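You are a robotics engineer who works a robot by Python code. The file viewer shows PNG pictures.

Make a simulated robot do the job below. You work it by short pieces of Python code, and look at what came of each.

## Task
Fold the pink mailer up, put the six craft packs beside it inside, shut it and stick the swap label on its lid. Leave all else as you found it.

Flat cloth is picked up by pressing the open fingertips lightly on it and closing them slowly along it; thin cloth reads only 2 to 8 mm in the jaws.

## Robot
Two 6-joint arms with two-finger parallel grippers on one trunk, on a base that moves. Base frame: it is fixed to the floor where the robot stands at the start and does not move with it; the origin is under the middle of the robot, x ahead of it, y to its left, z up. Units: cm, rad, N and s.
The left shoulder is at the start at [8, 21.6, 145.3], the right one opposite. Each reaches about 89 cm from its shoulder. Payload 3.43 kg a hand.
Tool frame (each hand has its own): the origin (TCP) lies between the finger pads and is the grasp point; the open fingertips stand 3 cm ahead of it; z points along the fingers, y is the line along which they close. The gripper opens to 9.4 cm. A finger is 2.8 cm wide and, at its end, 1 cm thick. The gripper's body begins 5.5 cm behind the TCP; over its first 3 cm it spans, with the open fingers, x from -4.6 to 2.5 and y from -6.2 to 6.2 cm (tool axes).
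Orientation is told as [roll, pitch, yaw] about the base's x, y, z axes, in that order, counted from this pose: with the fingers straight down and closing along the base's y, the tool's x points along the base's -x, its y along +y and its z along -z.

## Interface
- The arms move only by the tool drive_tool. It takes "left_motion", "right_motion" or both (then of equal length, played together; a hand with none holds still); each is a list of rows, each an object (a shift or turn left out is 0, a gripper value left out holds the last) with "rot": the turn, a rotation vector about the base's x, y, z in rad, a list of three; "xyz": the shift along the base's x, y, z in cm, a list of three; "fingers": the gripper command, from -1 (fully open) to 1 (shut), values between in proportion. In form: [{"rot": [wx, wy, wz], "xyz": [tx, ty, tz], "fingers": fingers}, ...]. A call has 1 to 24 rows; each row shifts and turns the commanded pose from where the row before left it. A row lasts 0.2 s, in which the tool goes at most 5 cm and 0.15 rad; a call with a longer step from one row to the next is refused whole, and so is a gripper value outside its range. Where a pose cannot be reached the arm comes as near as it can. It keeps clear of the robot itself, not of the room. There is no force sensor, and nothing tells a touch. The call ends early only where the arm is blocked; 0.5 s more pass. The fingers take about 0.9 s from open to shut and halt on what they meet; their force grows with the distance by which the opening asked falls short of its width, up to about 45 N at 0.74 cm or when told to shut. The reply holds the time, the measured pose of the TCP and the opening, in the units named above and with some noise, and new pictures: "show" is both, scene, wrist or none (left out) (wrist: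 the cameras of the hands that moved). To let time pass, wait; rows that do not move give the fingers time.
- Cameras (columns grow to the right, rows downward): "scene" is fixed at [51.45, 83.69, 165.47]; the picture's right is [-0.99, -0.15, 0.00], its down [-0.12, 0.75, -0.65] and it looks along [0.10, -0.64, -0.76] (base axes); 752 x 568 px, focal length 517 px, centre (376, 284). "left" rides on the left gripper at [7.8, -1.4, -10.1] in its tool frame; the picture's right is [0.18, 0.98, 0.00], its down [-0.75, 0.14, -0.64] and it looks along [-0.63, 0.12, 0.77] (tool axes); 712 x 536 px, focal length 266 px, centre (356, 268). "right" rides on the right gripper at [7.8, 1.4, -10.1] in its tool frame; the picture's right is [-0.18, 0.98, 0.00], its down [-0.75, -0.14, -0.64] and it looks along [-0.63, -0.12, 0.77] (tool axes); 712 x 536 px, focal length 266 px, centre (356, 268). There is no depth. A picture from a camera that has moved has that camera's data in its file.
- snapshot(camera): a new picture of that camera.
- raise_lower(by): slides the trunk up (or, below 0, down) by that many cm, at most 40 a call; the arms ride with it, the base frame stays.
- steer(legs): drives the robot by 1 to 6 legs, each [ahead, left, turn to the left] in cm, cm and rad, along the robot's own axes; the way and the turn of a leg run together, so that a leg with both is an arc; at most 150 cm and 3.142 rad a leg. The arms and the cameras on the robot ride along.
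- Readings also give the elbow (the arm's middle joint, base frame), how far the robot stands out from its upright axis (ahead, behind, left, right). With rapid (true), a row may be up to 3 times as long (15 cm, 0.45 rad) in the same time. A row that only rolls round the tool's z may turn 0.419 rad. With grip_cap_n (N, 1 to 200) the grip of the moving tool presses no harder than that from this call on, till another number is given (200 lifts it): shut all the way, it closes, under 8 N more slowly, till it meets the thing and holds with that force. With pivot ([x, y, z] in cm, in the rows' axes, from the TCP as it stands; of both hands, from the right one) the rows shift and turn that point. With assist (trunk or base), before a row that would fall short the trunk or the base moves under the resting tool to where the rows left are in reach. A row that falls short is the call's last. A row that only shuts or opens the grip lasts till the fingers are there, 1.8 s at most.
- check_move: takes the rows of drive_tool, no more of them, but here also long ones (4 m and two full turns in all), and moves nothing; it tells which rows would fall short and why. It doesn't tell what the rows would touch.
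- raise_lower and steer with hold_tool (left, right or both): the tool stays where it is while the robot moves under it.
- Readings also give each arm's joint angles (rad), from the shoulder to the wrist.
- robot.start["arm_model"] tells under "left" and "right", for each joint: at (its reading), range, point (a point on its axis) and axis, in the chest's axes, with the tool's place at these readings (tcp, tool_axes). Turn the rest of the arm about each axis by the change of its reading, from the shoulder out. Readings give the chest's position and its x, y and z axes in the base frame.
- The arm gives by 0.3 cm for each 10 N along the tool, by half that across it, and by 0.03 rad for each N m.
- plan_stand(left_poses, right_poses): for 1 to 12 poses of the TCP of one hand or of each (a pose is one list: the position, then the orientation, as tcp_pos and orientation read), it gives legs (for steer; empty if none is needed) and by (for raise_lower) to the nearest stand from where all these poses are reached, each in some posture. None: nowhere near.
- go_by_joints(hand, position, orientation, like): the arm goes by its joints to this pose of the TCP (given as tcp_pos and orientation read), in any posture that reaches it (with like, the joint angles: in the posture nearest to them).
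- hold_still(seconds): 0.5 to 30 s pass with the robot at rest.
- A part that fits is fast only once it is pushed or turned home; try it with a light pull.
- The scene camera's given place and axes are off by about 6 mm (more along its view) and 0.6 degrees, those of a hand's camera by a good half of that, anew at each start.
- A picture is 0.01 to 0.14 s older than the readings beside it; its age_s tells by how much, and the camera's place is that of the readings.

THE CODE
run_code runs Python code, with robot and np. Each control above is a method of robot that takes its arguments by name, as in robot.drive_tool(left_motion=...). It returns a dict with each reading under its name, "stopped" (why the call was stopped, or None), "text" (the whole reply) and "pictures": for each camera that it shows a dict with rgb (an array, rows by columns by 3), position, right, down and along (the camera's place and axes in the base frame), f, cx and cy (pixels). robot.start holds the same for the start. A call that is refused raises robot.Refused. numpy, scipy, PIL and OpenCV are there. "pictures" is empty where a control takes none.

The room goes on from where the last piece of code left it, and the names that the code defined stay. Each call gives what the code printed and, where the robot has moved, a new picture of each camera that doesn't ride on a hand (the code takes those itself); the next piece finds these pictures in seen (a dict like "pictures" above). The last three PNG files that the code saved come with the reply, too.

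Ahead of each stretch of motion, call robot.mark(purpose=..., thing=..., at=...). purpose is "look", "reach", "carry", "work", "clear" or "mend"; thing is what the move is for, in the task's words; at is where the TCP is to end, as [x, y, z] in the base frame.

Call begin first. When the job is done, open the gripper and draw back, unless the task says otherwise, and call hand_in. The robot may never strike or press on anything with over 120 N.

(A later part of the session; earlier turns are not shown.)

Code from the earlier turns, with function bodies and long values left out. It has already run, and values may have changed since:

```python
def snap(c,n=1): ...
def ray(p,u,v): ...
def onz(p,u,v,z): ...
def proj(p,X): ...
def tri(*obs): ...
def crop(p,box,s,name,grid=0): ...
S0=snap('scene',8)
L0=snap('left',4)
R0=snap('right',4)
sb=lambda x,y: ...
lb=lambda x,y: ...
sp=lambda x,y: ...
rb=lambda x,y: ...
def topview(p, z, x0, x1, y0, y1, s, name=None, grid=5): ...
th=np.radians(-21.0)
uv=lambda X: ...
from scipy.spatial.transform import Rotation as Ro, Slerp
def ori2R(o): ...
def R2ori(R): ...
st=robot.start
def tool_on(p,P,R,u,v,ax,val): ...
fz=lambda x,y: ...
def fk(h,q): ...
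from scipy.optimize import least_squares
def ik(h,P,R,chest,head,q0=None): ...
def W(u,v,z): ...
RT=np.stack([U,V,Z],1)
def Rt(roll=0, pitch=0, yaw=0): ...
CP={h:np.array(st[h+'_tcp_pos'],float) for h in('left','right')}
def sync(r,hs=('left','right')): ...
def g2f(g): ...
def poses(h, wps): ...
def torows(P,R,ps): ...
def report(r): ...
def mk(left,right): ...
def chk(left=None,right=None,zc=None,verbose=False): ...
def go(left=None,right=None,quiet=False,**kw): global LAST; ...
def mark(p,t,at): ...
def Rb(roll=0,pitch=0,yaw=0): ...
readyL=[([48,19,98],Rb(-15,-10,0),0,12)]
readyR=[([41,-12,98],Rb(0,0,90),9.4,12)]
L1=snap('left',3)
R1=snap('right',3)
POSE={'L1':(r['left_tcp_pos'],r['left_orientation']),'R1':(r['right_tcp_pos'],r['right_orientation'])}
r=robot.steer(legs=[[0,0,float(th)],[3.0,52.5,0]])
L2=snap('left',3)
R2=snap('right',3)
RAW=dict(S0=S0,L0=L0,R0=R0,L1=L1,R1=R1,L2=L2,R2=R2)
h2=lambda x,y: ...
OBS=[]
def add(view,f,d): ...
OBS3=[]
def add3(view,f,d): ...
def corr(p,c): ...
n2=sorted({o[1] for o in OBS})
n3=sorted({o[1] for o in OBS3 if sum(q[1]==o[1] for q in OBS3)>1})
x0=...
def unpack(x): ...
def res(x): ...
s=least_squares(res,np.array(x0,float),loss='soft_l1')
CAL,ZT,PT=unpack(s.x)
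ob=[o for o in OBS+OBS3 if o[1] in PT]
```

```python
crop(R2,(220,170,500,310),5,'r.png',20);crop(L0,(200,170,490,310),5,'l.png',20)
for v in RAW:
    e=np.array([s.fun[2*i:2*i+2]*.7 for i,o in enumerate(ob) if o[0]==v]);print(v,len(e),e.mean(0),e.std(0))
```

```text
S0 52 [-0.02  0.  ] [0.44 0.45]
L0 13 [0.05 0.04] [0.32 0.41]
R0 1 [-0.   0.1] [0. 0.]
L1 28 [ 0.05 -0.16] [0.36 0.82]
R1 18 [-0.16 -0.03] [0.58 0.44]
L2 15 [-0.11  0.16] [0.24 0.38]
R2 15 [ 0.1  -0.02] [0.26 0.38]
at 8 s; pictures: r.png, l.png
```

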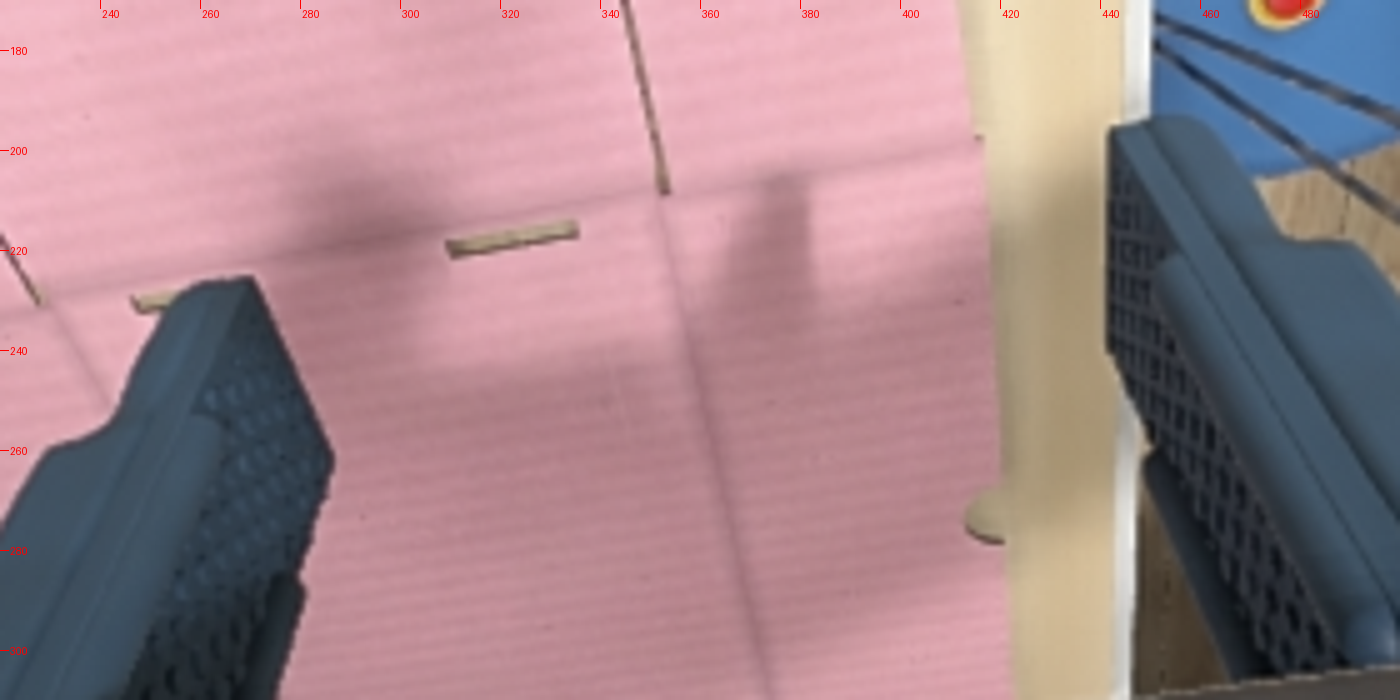

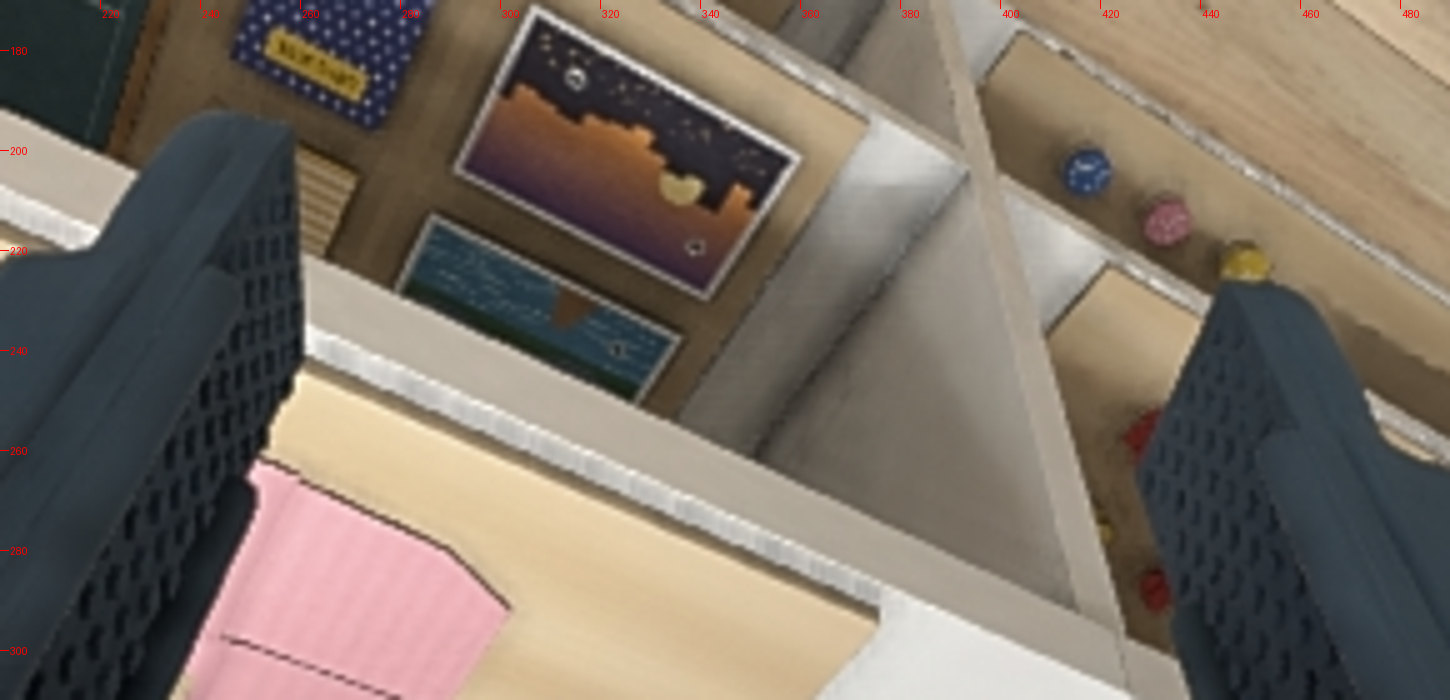

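```python
FING=[('R2',(1,1),(442,195.4)),('R2',(-1,1),(441.4,240)),('R2',(1,-1),(270.4,225.4)),('R2',(-1,-1),(287.2,262.2)),
      ('L0',(1,-1),(258.8,195)),('L0',(-1,-1),(261,240.4)),('L0',(1,1),(444.8,226)),('L0',(-1,1),(427.4,264))]
POSE['L0']=(st['left_tcp_pos'],st['left_orientation'])
def res(x):
    C,z,P=unpack(x);cams={k:corr(p,C[k[0]]) for k,p in RAW.items()}
    r=[(proj(cams[v],P[k])-np.array(a))/0.6 for v,k,a in OBS+OBS3 if k in P]
    w,xo,zt,gy=x[-4:]
    for v,(sx,sy),a in FING:
        X=np.array(POSE[v][0])+ori2R(POSE[v][1])@np.array([xo+sx*w,sy*gy,zt]);r.append((proj(cams[v],X)-np.array(a))/1.0)
    return np.r_[np.concatenate(r),C['S']/np.r_[[.5,.5,.9],[.008]*3],C['L']/np.r_[[.25]*3,[.005]*3],C['R']/np.r_[[.25]*3,[.005]*3],(w-1.35)/.1,xo/.15,(zt-3)/.05,(gy-4.7)/.05]
def ba():
    global n2,n3,CAL,ZT,PT,s
    n2=sorted({o[1] for o in OBS});n3=sorted({o[1] for o in OBS3 if sum(q[1]==o[1] for q in OBS3)>1})
    x0=list(CAL['S'])+list(CAL['L'])+list(CAL['R'])+[ZT]
    for k in n2:
        o=[o for o in OBS if o[1]==k][0];x0+=list(onz(RAW[o[0]],*o[2],ZT)[:2])
    for k in n3: x0+=list(tri(*[(RAW[o[0]],*o[2]) for o in OBS3 if o[1]==k])[0])
    s=least_squares(res,np.array(x0+[1.35,0,3,4.7],float),loss='soft_l1')
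    CAL,ZT,PT=unpack(s.x);print('z',ZT,'rms',np.sqrt(np.mean(s.fun**2)),'sd z',np.sqrt(np.linalg.inv(s.jac.T@s.jac)[18,18]),'finger',s.x[-4:])
    for k in CAL: print(k,CAL[k][:3],np.degrees(CAL[k][3:]))
    ob=[o for o in OBS+OBS3 if o[1] in PT]+FING
    for i,o in enumerate(ob):
        if np.abs(s.fun[2*i:2*i+2]).max()>2: print('out',o[:2],s.fun[2*i:2*i+2]*.6)
ba()
for k in n2: print(k,uv(PT[k]))
```

```text
z 81.16064550317401 rms 0.8289775194805544 sd z 0.12224485910708782 finger [ 1.36 -0.05  2.98  4.79]
S [-0.41  0.4   0.27] [-0.08 -0.55  0.01]
L [ 0.28 -0.46  0.61] [ 0.07 -0.2   0.14]
R [-0.23 -0.13 -0.28] [0.25 0.39 0.15]
out ('L1', 'eFL2') [0.53 1.93]
out ('S0', 'sR_b') [-1.3  -0.53]
out ('R1', 'pu_fr') [-1.32  0.25]
out ('R1', 'bl_fr') [-1.72  0.41]
out ('R1', 'bl_fl') [ 0.15 -1.84]
out ('L1', 'pu_fr') [ 0.03 -1.43]
out ('L1', 'pu_br') [ 0.21 -1.34]
out ('L1', 'bl_fr') [ 0.18 -2.84]
out ('S0', 'pu_bl') [-0.  -1.7]
out ('S0', 'te_br') [-1.24 -0.51]
out ('R2', (-1, 1)) [-0.17 -1.25]
BL [60.58 67.46 81.16]
BR [60.71 45.28 81.16]
FL [45.52 67.48 81.16]
FR [45.57 45.27 81.16]
eBL1 [65.86 74.37 81.16]
eBR1 [65.92 38.47 81.16]
eFL1 [40.09 74.27 81.16]
eFL2 [38.87 71.72 81.16]
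eFR1 [40.27 38.42 81.16]
eFR2 [38.96 40.83 81.16]
ftL [38.43 67.41 81.16]
ftR [38.49 45.28 81.16]
iL_b [59.75 82.8  81.16]
iL_f [46.22 82.64 81.16]
iR_b [59.94 30.11 81.16]
iR_f [46.37 30.07 81.16]
lidL [67.87 66.93 81.16]
lidR [67.99 46.01 81.16]
lidfL [81.95 66.7  81.16]
lidfR [81.84 46.17 81.16]
nL [38.37 57.44 81.16]
nR [38.35 55.22 81.16]
sL_b [60.5  75.18 81.16]
sL_f [45.55 75.03 81.16]
sR_b [60.59 37.71 81.16]
sR_f [45.59 37.77 81.16]
slLB [56.97 66.99 81.16]
slLF [49.12 67.06 81.16]
slRB [56.98 45.64 81.16]
slRF [49.17 45.71 81.16]
wL1 [79.09 73.06 81.16]
wL2 [74.07 73.01 81.16]
wR1 [79.23 39.94 81.16]
wR2 [74.14 39.91 81.16]
at 8 s; pictures: none, as the robot has not moved
```

```python
def at(u,v,z,R,loc=(0,0,3)): return W(u,v,z)-R@np.array(loc,float)
RH=Rt(-20,-10,0);RF=Rt(0,-2.5,90)
wl=[(at(53.5,62,83.6,RH),RH,0,6)]
wr=[(at(37.6,51,83.0,RF,(0,4.7,3)),RF,9.4,6)]
chk(wl,wr)
mark('reach','pink mailer front wall',wr[-1][0])
r=go(wl,wr)
L3=snap('left',3);R3=snap('right',3)
crop(L3,(0,0,712,400),2,'l.png',40);crop(R3,(0,0,712,400),2,'r.png',40)
```

```text
left 6 rows; max err 0.0 at 0 qmin [-0.09  0.05  0.    1.47  0.29 -1.71  0.  ] qmax [ 0.04  0.08  0.    1.83  0.34 -1.36  0.02] maxstep 0.08
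right 6 rows; max err 0.0 at 5 qmin [-0.61 -0.02  0.    1.58 -0.02 -1.92 -1.24] qmax [-0.34  0.02  0.    1.94 -0.   -1.57 -0.97] maxstep 0.09
every row is in reach
left uvz [52.86 63.   86.29] err [-0.15 -0.03 -0.09] rot err [-0.05  0.09 -0.21] gap 0.01 q [-0.08  0.08  0.    1.48  0.34 -1.37  0.01]
right uvz [42.31 50.88 86.29] err [ 0.14 -0.12  0.09] rot err [-0.23 -0.13 -0.36] gap 9.38 q [-0.61  0.03  0.    1.58 -0.03 -1.58 -0.96]
t 9.7 chest [  3.23  51.83 145.25] stopped None
at 10 s; pictures: scene, l.png, r.png
```

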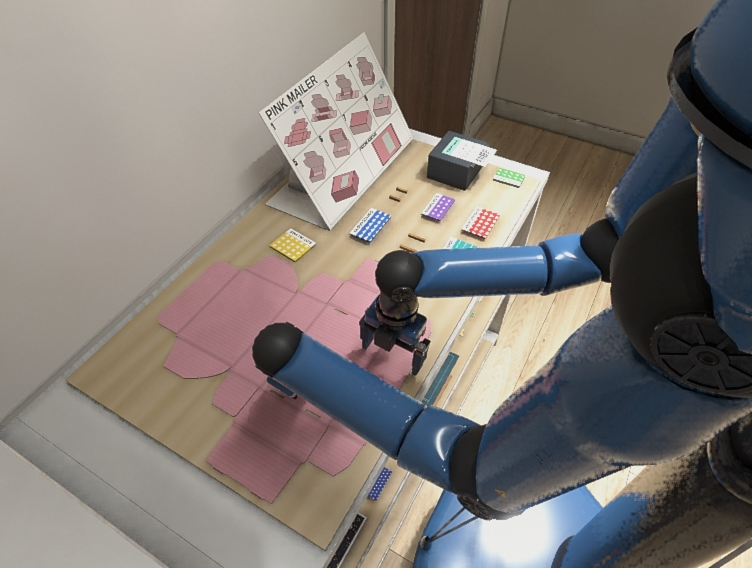

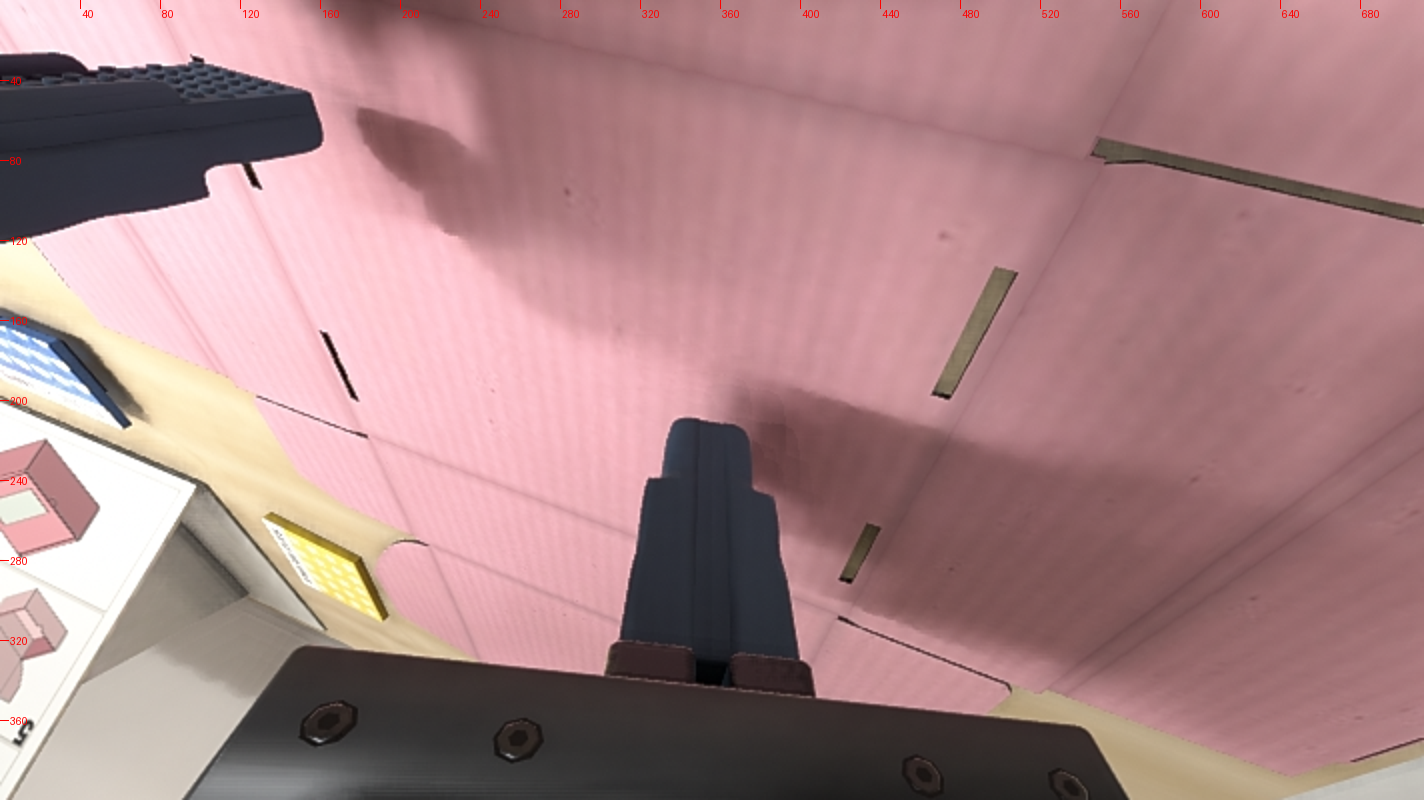

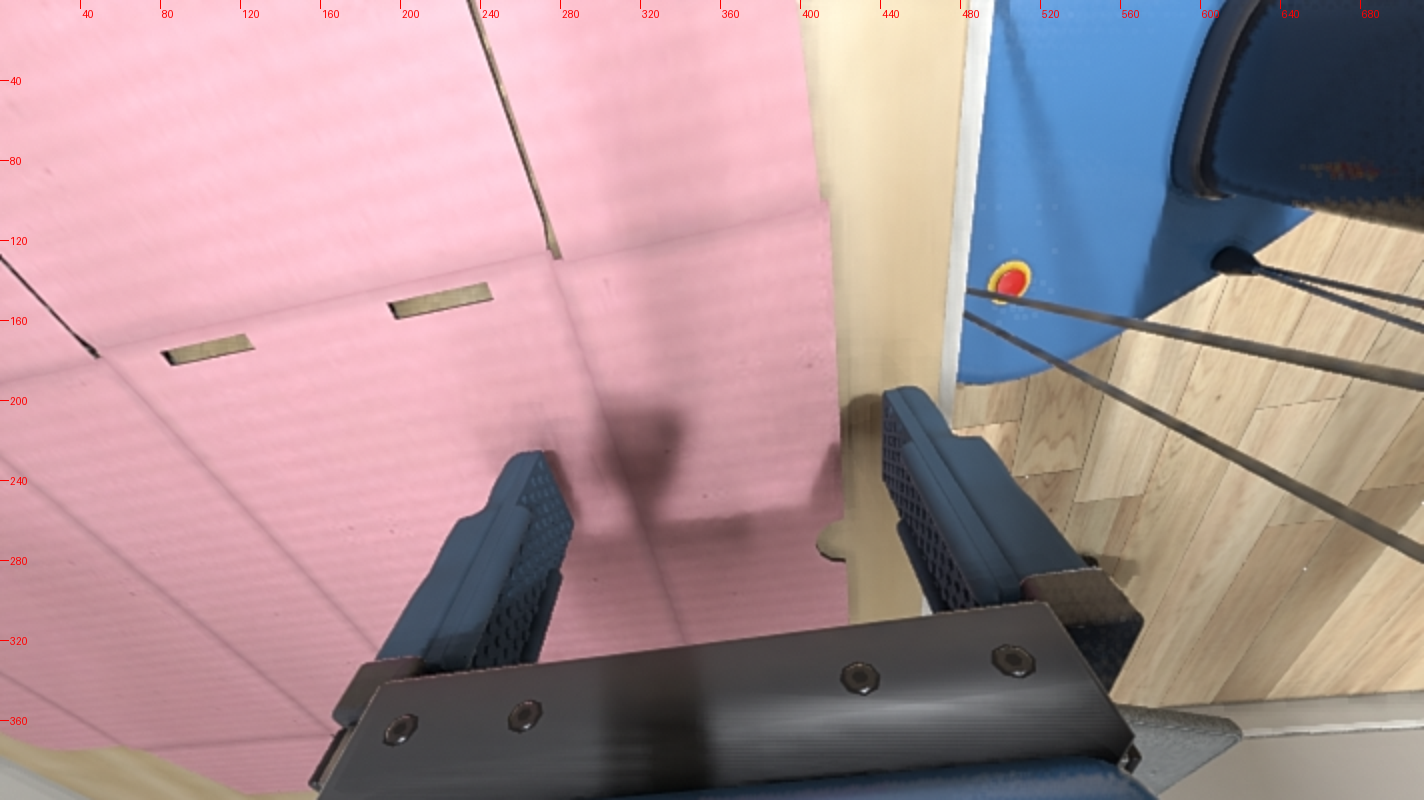

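```python
RAW.update(L3=L3,R3=R3)
add('L3',h2,dict(FL=(1096,146),slLF=(974,333),slLB=(859.5,554),slRB=(340,366),BL=(838,618),BR=(367,436),lidR=(428,545)))
add('R3',h2,dict(FR=(558,260),BR=(99,357),slRF=(440,300.5),slRB=(208,349.5),ftR=(829,205),nR=(842,518),nL=(846,561)))
ba()
for k in ['FL','FR','BL','BR','ftR','ftL','nR','nL']: print(k,uv(PT[k]))
def cal(p,c): return corr(p,CAL[c[0].upper()])
for q in [(801,0),(822,203),(835,380),(842,518),(848,620)]: print(uv(onz(cal(R3,'R'),*h2(*q),ZT)))
crop(L3,(440,40,712,220),5,'l.png',20)
```

```text
z 81.10904410818043 rms 1.029105511404169 sd z 0.11057710358839509 finger [ 1.36 -0.05  2.98  4.79]
S [-0.45  0.4   0.13] [-0.12 -0.55 -0.02]
L [ 0.26 -0.42  0.65] [ 0.15 -0.08  0.16]
R [-0.24 -0.22 -0.37] [-0.05  0.51  0.14]
out ('L2', 'FL') [ 2.39 -2.49]
out ('L2', 'BL') [1.24 0.  ]
out ('L2', 'slLF') [ 2.26 -1.48]
out ('L2', 'slLB') [ 1.71 -0.11]
out ('L1', 'eFL2') [0.48 1.7 ]
out ('L0', 'wR2') [-0.66  1.79]
out ('S0', 'FL') [1.37 0.05]
out ('S0', 'lidfR') [-1.28 -0.23]
out ('S0', 'sR_b') [-1.33 -0.63]
out ('S0', 'slLF') [0.34 1.62]
out ('L3', 'slLF') [-0.93  1.35]
out ('R3', 'nR') [ 1.38 -0.2 ]
out ('R1', 'pu_fr') [-1.49  0.26]
out ('R1', 'te_fl') [-1.22  0.27]
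out ('R1', 'bl_fr') [-1.59  0.41]
out ('R1', 'bl_fl') [ 0.12 -2.85]
out ('L1', 'pu_fr') [ 0.02 -1.68]
out ('L1', 'pu_br') [ 0.19 -1.49]
out ('L1', 'bl_fr') [ 0.17 -2.55]
out ('S0', 'pu_bl') [-0.02 -1.66]
FL [45.38 67.62 81.11]
FR [45.57 45.37 81.11]
BL [60.6  67.64 81.11]
BR [60.66 45.42 81.11]
ftR [38.49 45.39 81.11]
ftL [38.41 67.52 81.11]
nR [38.39 55.32 81.11]
nL [38.38 57.51 81.11]
[38.88 41.71 81.11]
[38.66 45.34 81.11]
[38.53 49.98 81.11]
[38.49 55.32 81.11]
[38.42 60.99 81.11]
at 10 s; pictures: l.png
```

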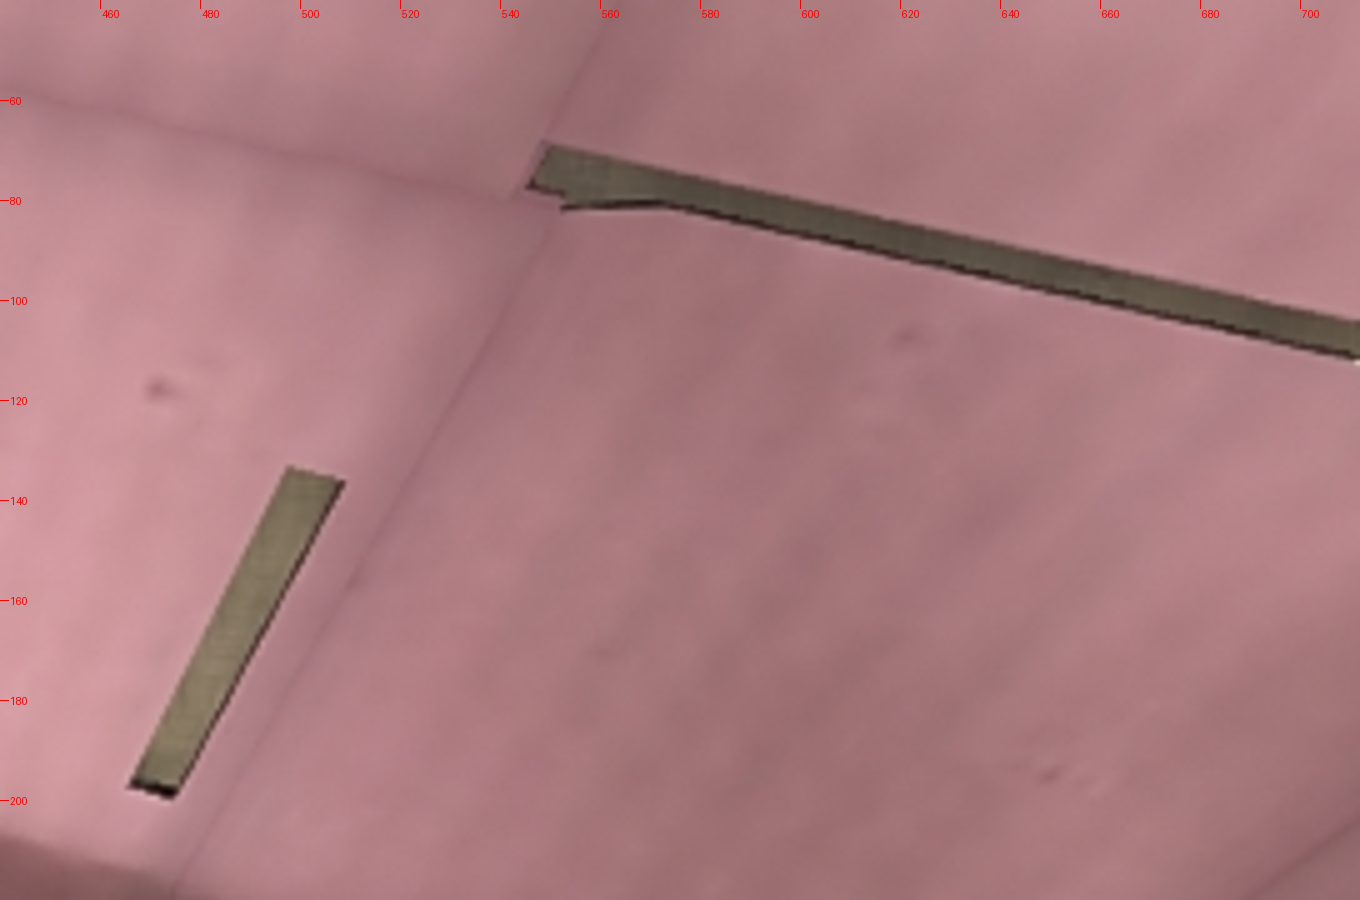

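```python
def ba2(usek=True,noise=True,usef=False):
    global n2,n3
    views=[k for k in RAW if k[0]!='S']
    base=s.x.copy();nb=len(base)
    def res2(y):
        x=y[:nb];C,z,P=unpack(x);k1=dict(zip('SLR',y[nb:nb+3]));fs=dict(zip('SLR',y[nb+3:nb+6]));pv=y[nb+6:].reshape(-1,6)
        cams={k:corr(p,C[k[0]]) for k,p in RAW.items()};cams0=dict(cams)
        for i,k in enumerate(views): cams[k]=corr(cams[k],pv[i])
        def pr(c,v,X):
            q=proj(c,X);cc=np.array([c['cx'],c['cy']]);d=(q-cc)/c['f'];return cc+c['f']*d*(1+fs[v[0]]+k1[v[0]]*(d@d))
        r=[(pr(cams[v],v,P[k])-np.array(a))/0.6 for v,k,a in OBS+OBS3 if k in P]
        w,xo,zt,gy=x[-4:]
        for v,(sx,sy),a in FING:
            X=np.array(POSE[v][0])+ori2R(POSE[v][1])@np.array([xo+sx*w,sy*gy,zt]);r.append((pr(cams0[v],v,X)-np.array(a))/1.0)
        return np.r_[np.concatenate(r),C['S']/np.r_[[.5,.5,.9],[.008]*3],C['L']/np.r_[[.25]*3,[.005]*3],C['R']/np.r_[[.25]*3,[.005]*3],(w-1.35)/.1,xo/.15,(zt-3)/.05,(gy-4.7)/.05,
          y[nb:nb+3]/(0.05 if usek else 1e-5),y[nb+3:nb+6]/(0.02 if usef else 1e-5),(pv/(np.r_[[.05]*3,[.002]*3]*(1 if noise else 1e-3))).ravel()]
    t=least_squares(res2,np.r_[base,np.zeros(6+6*len(views))],loss='soft_l1',x_scale='jac',max_nfev=25)
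    C,z,P=unpack(t.x[:nb]);print('cost',t.cost,'z',z,'k',t.x[nb:nb+6]*100,t.x[nb-4:nb])
    for k in C: print(k,C[k][:3],np.degrees(C[k][3:]))
    return t,C,z,P
print(s.cost)
t1=ba2(True,False);t2=ba2(False,True)
print(dict(zip([k for k in RAW if k[0]!='S'],t2[0].x[len(s.x)+6:].reshape(-1,6)*[1,1,1,57,57,57])))
```

```text
112.5281747833705
cost 107.50593920438072 z 81.09912507857346 k [ 2.17 -0.41  0.12 -0.   -0.    0.  ] [ 1.36 -0.06  2.99  4.78]
S [-0.49  0.35 -0.12] [-0.16 -0.52 -0.07]
L [ 0.24 -0.41  0.74] [0.22 0.   0.14]
R [-0.24 -0.23 -0.39] [-0.05  0.53  0.13]
cost 81.40755905513396 z 81.06272230993679 k [ 0. -0. -0. -0. -0.  0.] [ 1.35 -0.05  2.98  4.76]
S [-0.45  0.33  0.3 ] [-0.18 -0.55  0.03]
L [ 0.27 -0.44  0.74] [ 0.13 -0.15  0.25]
R [-0.23 -0.12 -0.22] [0.36 0.4  0.16]
{'L0': array([-0.  ,  0.01, -0.  , -0.09,  0.01,  0.  ]), 'R0': array([-0.  ,  0.  ,  0.  , -0.01, -0.  ,  0.01]), 'L1': array([ 0.01, -0.04, -0.  ,  0.05,  0.05,  0.07]), 'R1': array([-0.02, -0.01,  0.01,  0.06, -0.  ,  0.05]), 'L2': array([ 0.06, -0.  , -0.03,  0.03,  0.02, -0.11]), 'R2': array([ 0.  ,  0.04,  0.01, -0.06,  0.07, -0.02]), 'L3': array([-0.04,  0.01,  0.16,  0.03, -0.13,  0.06]), 'R3': array([ 0.03, -0.01, -0.12,  0.01,  0.01, -0.  ])}
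at 10 s; pictures: none, as the robot has not moved
```

```python
_,CAL,ZT,PT=t2
def rd(n=6):
    rs=[robot.snapshot(camera='scene') for i in range(n)];o={}
    for h in('left','right'):
        if h+'_tcp_pos' not in rs[0]: return None
        P=np.array([uv(np.array(r[h+'_tcp_pos'])) for r in rs]);o[h]=P.mean(0)
        print(h,'mean',P.mean(0),'sd',P.std(0),'err',P.mean(0)-uv(CP[h]),'gap',np.mean([r[h+'_finger_gap'] for r in rs]).round(2))
    return o
print(rd())
wl=[(at(53.5,62,81.7,RH),RH,0,2),(at(53.5,62,81.2,RH),RH,0,2)]
wr=[(at(37.8,51,81.2,RF,(0,4.7,3)),RF,9.4,2),(at(37.8,51,80.72,RF,(0,4.7,3)),RF,9.4,2)]
mark('reach','pink mailer front wall',wr[-1][0])
r=go(wl,wr);rd()
L4=snap('left',2);R4=snap('right',2)
crop(L4,(150,100,560,330),3,'l.png',40);crop(R4,(200,120,560,330),4,'r.png',40)
```

```text
None
left uvz [53.22 62.96 84.35] err [ 0.21 -0.06  0.37] rot err [-0.11 -0.14 -0.16] gap 0.01 q [-0.08  0.1   0.    1.39  0.35 -1.3  -0.01]
right uvz [42.41 50.87 84.17] err [ 0.04 -0.13  0.25] rot err [-0.11 -0.02 -0.25] gap 9.38 q [-0.6   0.04  0.    1.5  -0.03 -1.51 -0.96]
t 10.8 chest [  3.15  51.66 145.14] stopped None
at 11 s; pictures: scene, l.png, r.png
```

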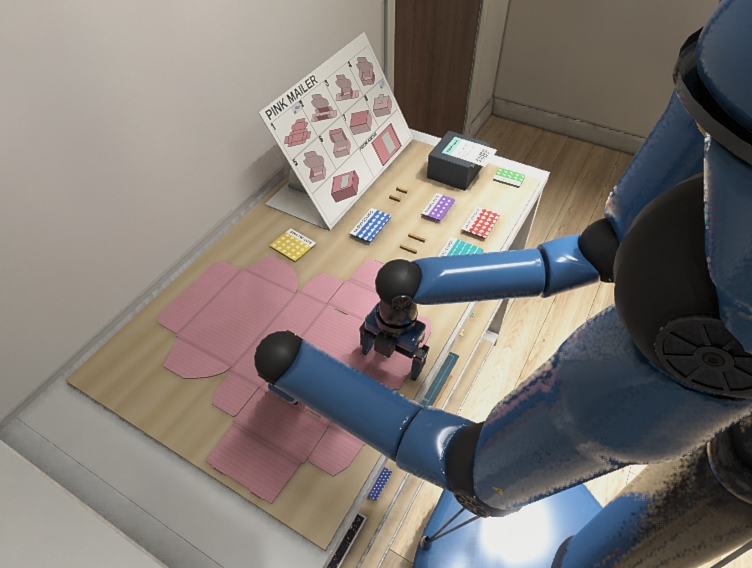

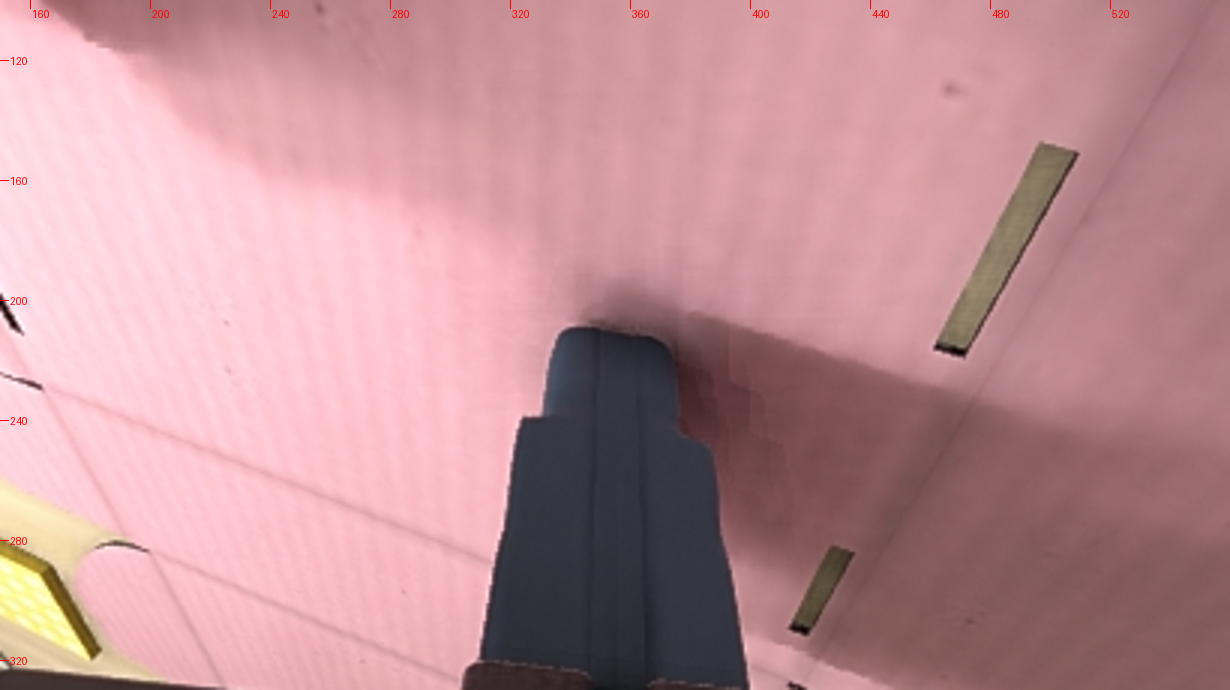

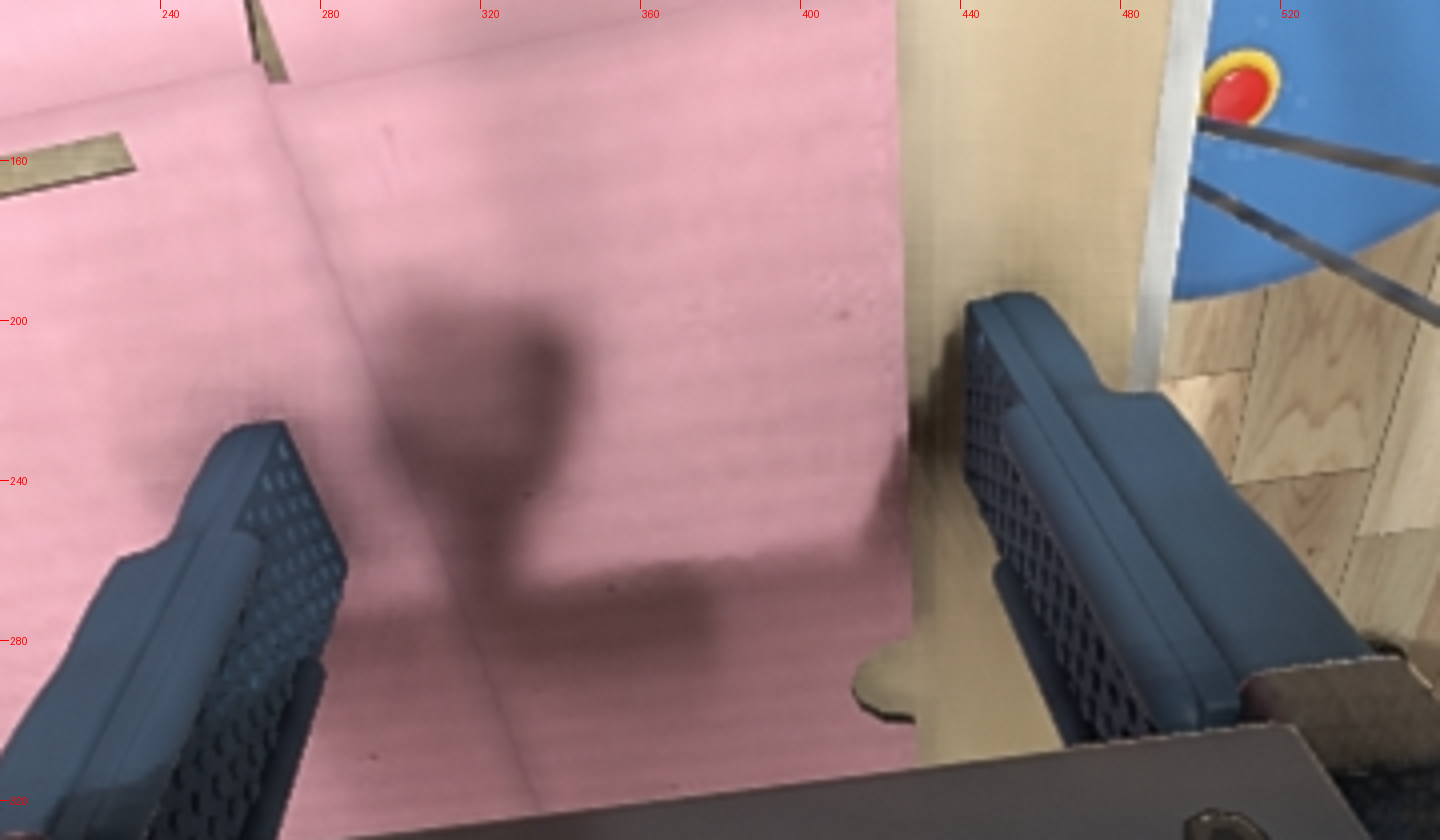

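```python
mark('work','pink mailer front wall',CP['right'])
r=go(right=[(None,None,6.8,3)],grip_cap_n=6)
R5=snap('right',2);crop(R5,(200,120,560,330),4,'r.png',40)
```

```text
left uvz [53.25 62.95 84.36] err [ 0.24 -0.07  0.38] rot err [-0.11 -0.2  -0.1 ] gap 0.01 q [-0.08  0.1   0.    1.39  0.35 -1.3  -0.01]
right uvz [42.14 50.9  84.21] err [-0.23 -0.1   0.29] rot err [-0.06  0.38 -0.02] gap 6.89 q [-0.6   0.04  0.    1.51 -0.02 -1.51 -0.97]
t 13.1 chest [  3.15  51.66 145.11] stopped None
at 13 s; pictures: scene, r.png
```

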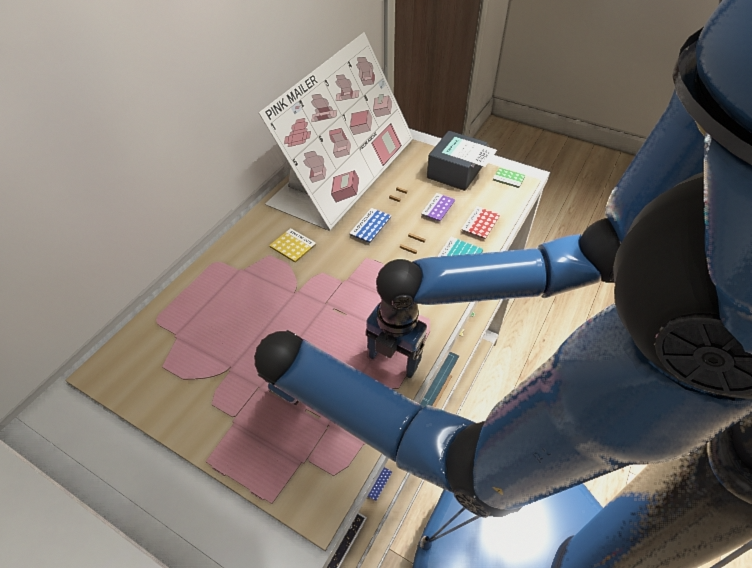

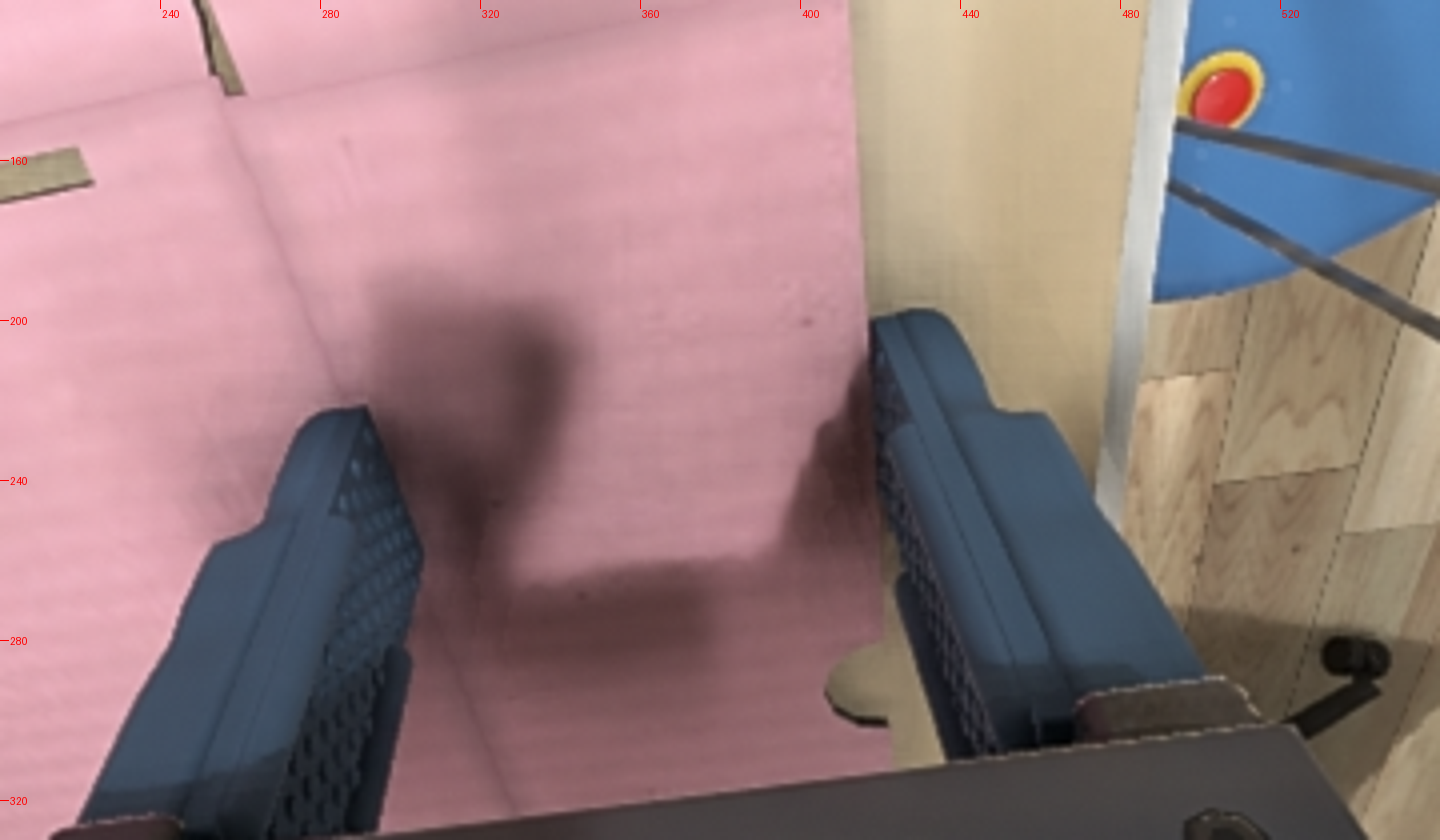

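```python
P0=CP['right'].copy()
wr=[(P0+W(0.03,0,0.6),None,None,1),(P0+W(0.12,0,1.2),None,None,1),(P0+W(0.3,0,1.9),None,None,1)]
mark('work','pink mailer front wall',wr[-1][0])
r=go(right=wr)
R5=snap('right',2);crop(R5,(100,0,560,330),3,'r.png',40)
L5=snap('left',2);crop(L5,(0,0,712,400),2,'l.png',40)
```

```text
left uvz [53.19 63.11 84.45] err [0.17 0.09 0.47] rot err [-0.11 -0.14 -0.1 ] gap 0.01 q [-0.08  0.1   0.    1.39  0.35 -1.3  -0.01]
right uvz [42.51 50.95 85.87] err [-0.15 -0.05  0.05] rot err [ 0.11  0.04 -0.36] gap 6.87 q [-0.6   0.04  0.    1.56 -0.02 -1.56 -0.97]
t 14.0 chest [  3.1   51.7  145.26] stopped None
at 14 s; pictures: scene, r.png, l.png
```

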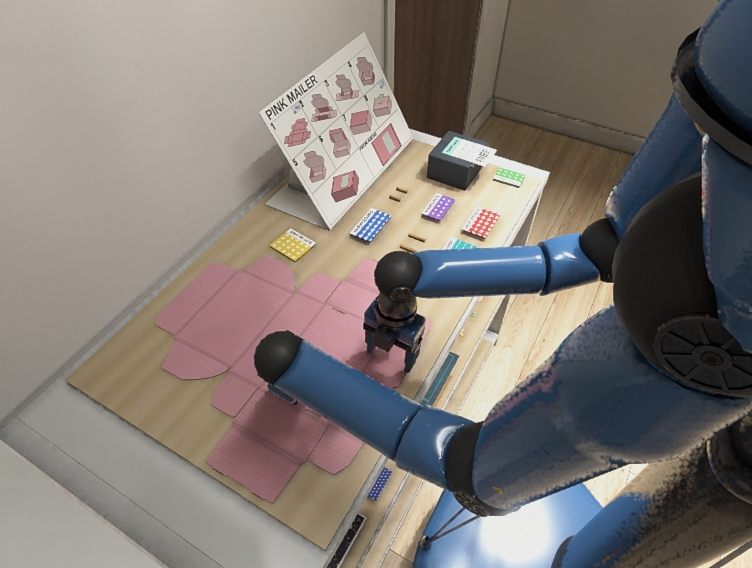

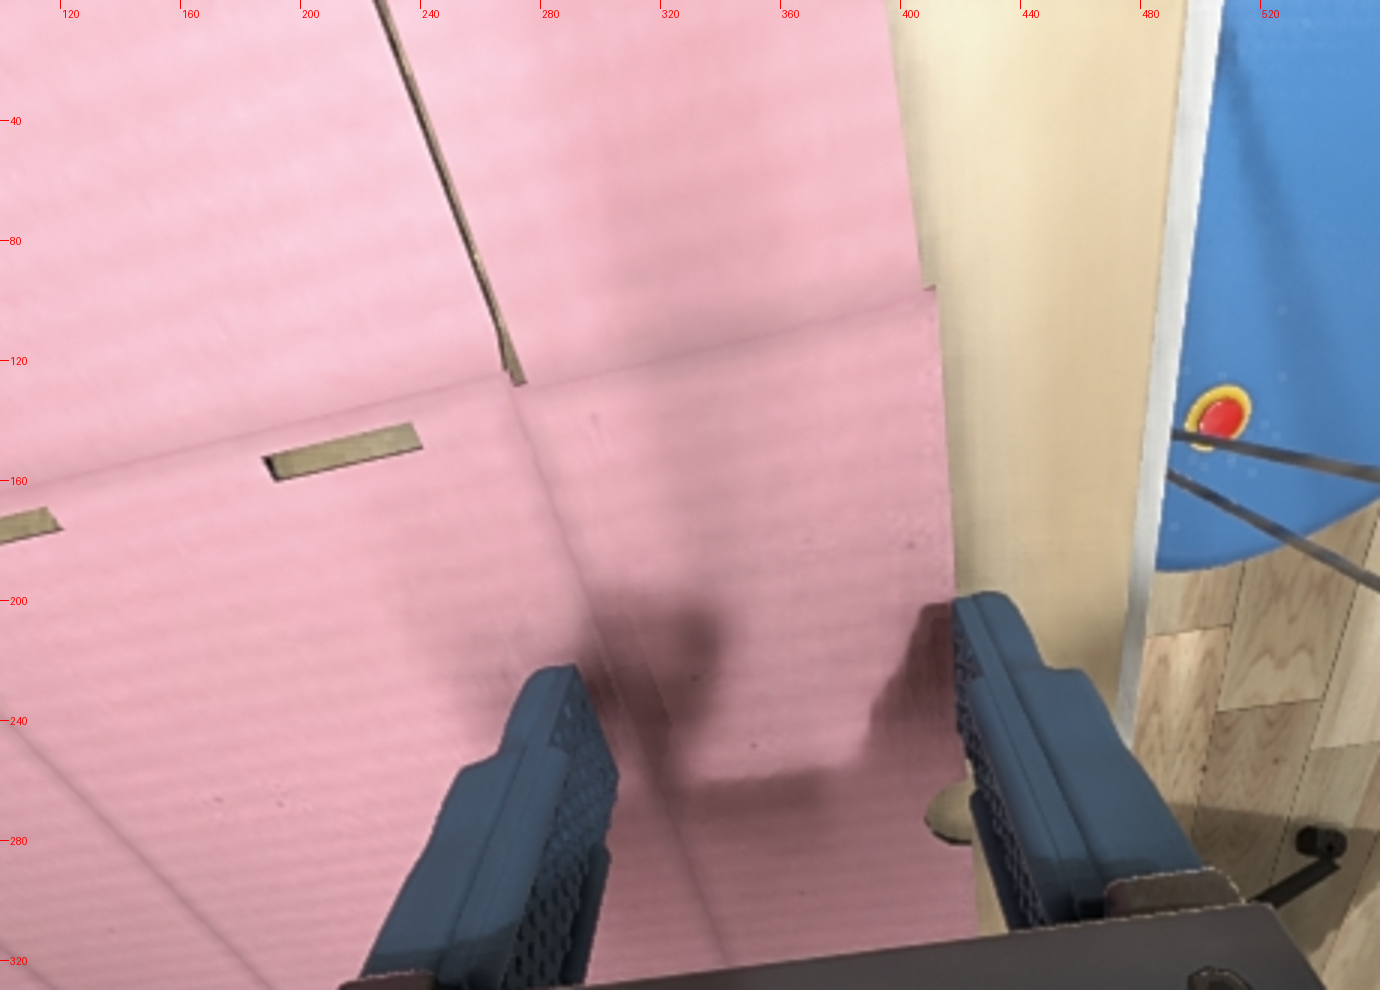

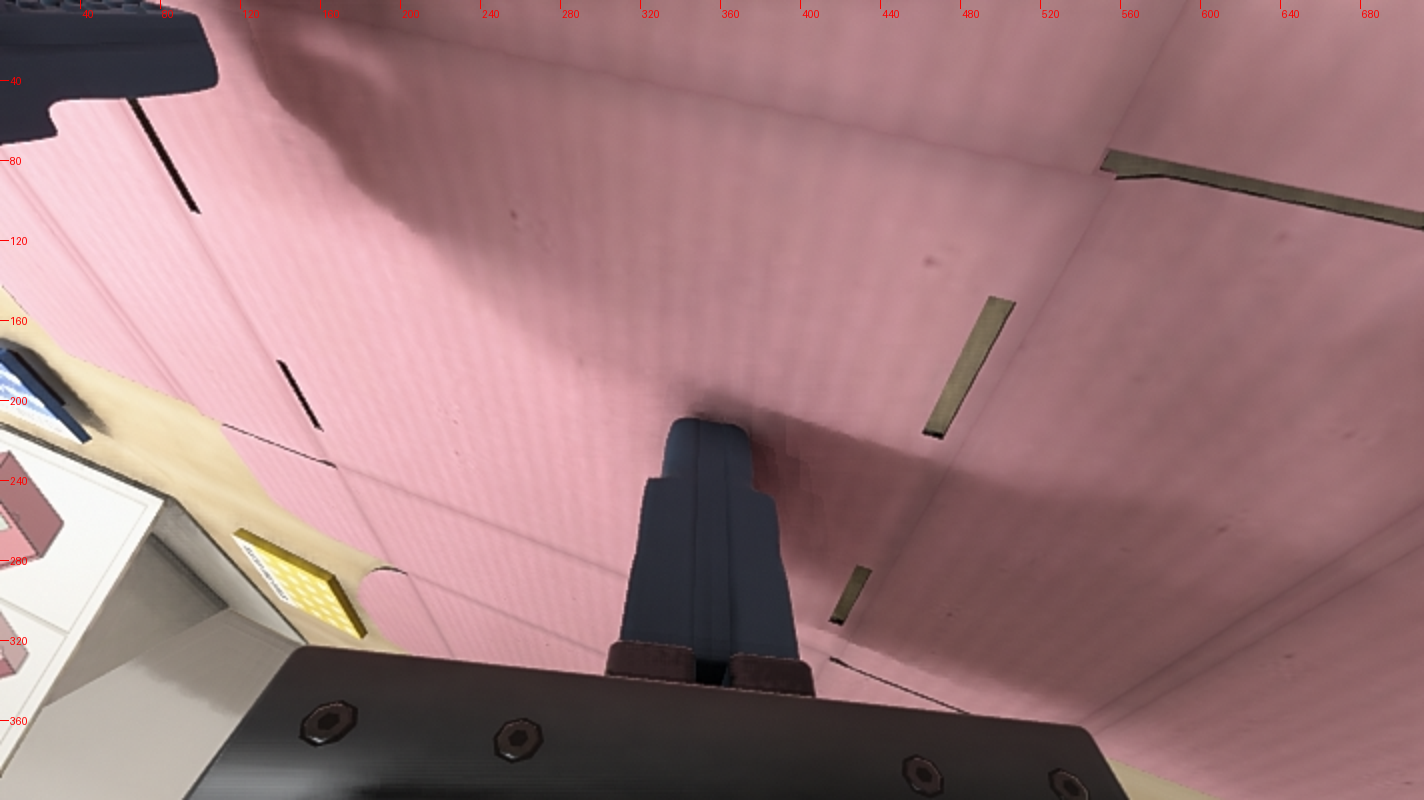

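```python
ZT=81.08
BX=dict(u=53.1,v=56.45,t=0.0)
def Bm(bx=None):
    bx=bx or BX;R=RT@Ro.from_euler('z',bx['t'],degrees=True).as_matrix();return W(bx['u'],bx['v'],ZT),R
def B(a,b,z=0,bx=None):
    o,R=Bm(bx);return o+R@np.array([a,b,z],float)
def toB(X):
    o,R=Bm();return R.T@(X-o)
for k in n2: print(k,toB(PT[k])[:2],end=' ')
MP=dict(slRF=(-3.91,-10.68),slRB=(3.91,-10.68),slLF=(-3.91,10.68),slLB=(3.91,10.68),FR=(-7.55,-11.08),FL=(-7.55,11.08),BR=(7.55,-11.08),BL=(7.55,11.08),nR=(-14.68,-1.1),nL=(-14.68,1.1),ftR=(-14.66,-11.05),lidR=(14.83,-10.45),lidL=(14.83,10.45))
def fitbox(obs,setit=True):
    def f(x):
        bx=dict(u=x[0],v=x[1],t=x[2]);return np.concatenate([proj(p,B(*(MP[k] if isinstance(k,str) else k),bx=bx) if isinstance(k,str) or len(k)==2 else B(*k,bx=bx))-np.array(a) for p,k,a in obs])
    t=least_squares(f,[BX['u'],BX['v'],BX['t']],loss='soft_l1');print('box',t.x,'res',t.fun.round(1))
    if setit: BX.update(u=t.x[0],v=t.x[1],t=t.x[2])
f3=lambda x,y:(100+x/3,y/3)
cR,cL=cal(R5,'R'),cal(L5,'L')
print()
fitbox([(cR,'slRF',f3(343,452)),(cR,'FR',f3(520,385)),(cR,'ftR',f3(935,288)),(cR,'nR',f3(973,781)),(cR,'nL',f3(972,843))],False)
fitbox([(cL,'slLF',h2(968,368)),(cL,'slLB',h2(850,596)),(cL,'FL',h2(1106,160)),(cL,'BL',h2(831,659)),(cL,'BR',h2(335,466)),(cL,'slRB',h2(300,395))],False)
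fitbox([(cR,'slRF',f3(343,452)),(cR,'FR',f3(520,385)),(cR,'ftR',f3(935,288)),(cR,'nR',f3(973,781)),(cR,'nL',f3(972,843)),(cL,'slLF',h2(968,368)),(cL,'slLB',h2(850,596)),(cL,'FL',h2(1106,160)),(cL,'BL',h2(831,659)),(cL,'BR',h2(335,466)),(cL,'slRB',h2(300,395))])
print(uv(B(-14.68,-5.5)))
crop(seen['scene'],(230,240,460,430),5,'s.png',20)
```

```text
BL [ 7.57 11.06] BR [  7.59 -11.07] FL [-7.54 11.07] FR [ -7.53 -11.09] eBL1 [12.81 17.99] eBR1 [ 12.84 -17.9 ] eFL1 [-12.95  17.91] eFL2 [-14.18  15.36] eFR1 [-12.85 -17.97] eFR2 [-14.15 -15.55] ftL [-14.64  11.04] ftR [-14.62 -11.06] iL_b [ 6.69 26.42] iL_f [-6.84 26.26] iR_b [  6.87 -26.27] iR_f [ -6.75 -26.33] lidL [14.81 10.55] lidR [ 14.91 -10.33] lidfL [28.89 10.33] lidfR [ 28.75 -10.18] nL [-14.69   1.05] nR [-14.67  -1.14] sL_b [ 7.45 18.81] sL_f [-7.52 18.64] sR_b [  7.5  -18.66] sR_f [ -7.53 -18.61] slLB [ 3.9  10.65] slLF [-3.98 10.68] slRB [  3.91 -10.69] slRF [ -3.87 -10.7 ] wL1 [26.04 16.68] wL2 [21.02 16.63] wR1 [ 26.14 -16.41] wR2 [ 21.05 -16.44] 
box [53.29 56.48  1.09] res [-1.   0.3 -0.6  0.   2.1  0.  -0.5 -0.5  1.1  1.4]
box [53.35 56.45  1.  ] res [-1.4  2.2 -0.   0.2  0.4 -0.6  0.1 -0.5 -0.1 -0.6  0.6  0.3]
box [53.34 56.45  0.96] res [-1.5  0.  -1.1 -0.1  1.7  0.3 -1.1 -0.3  0.5  1.5 -1.2  2.1  0.   0.2  0.8 -0.7  0.1 -0.6 -0.3 -0.8  0.5  0. ]
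[38.75 50.71 81.08]
at 14 s; pictures: s.png
```

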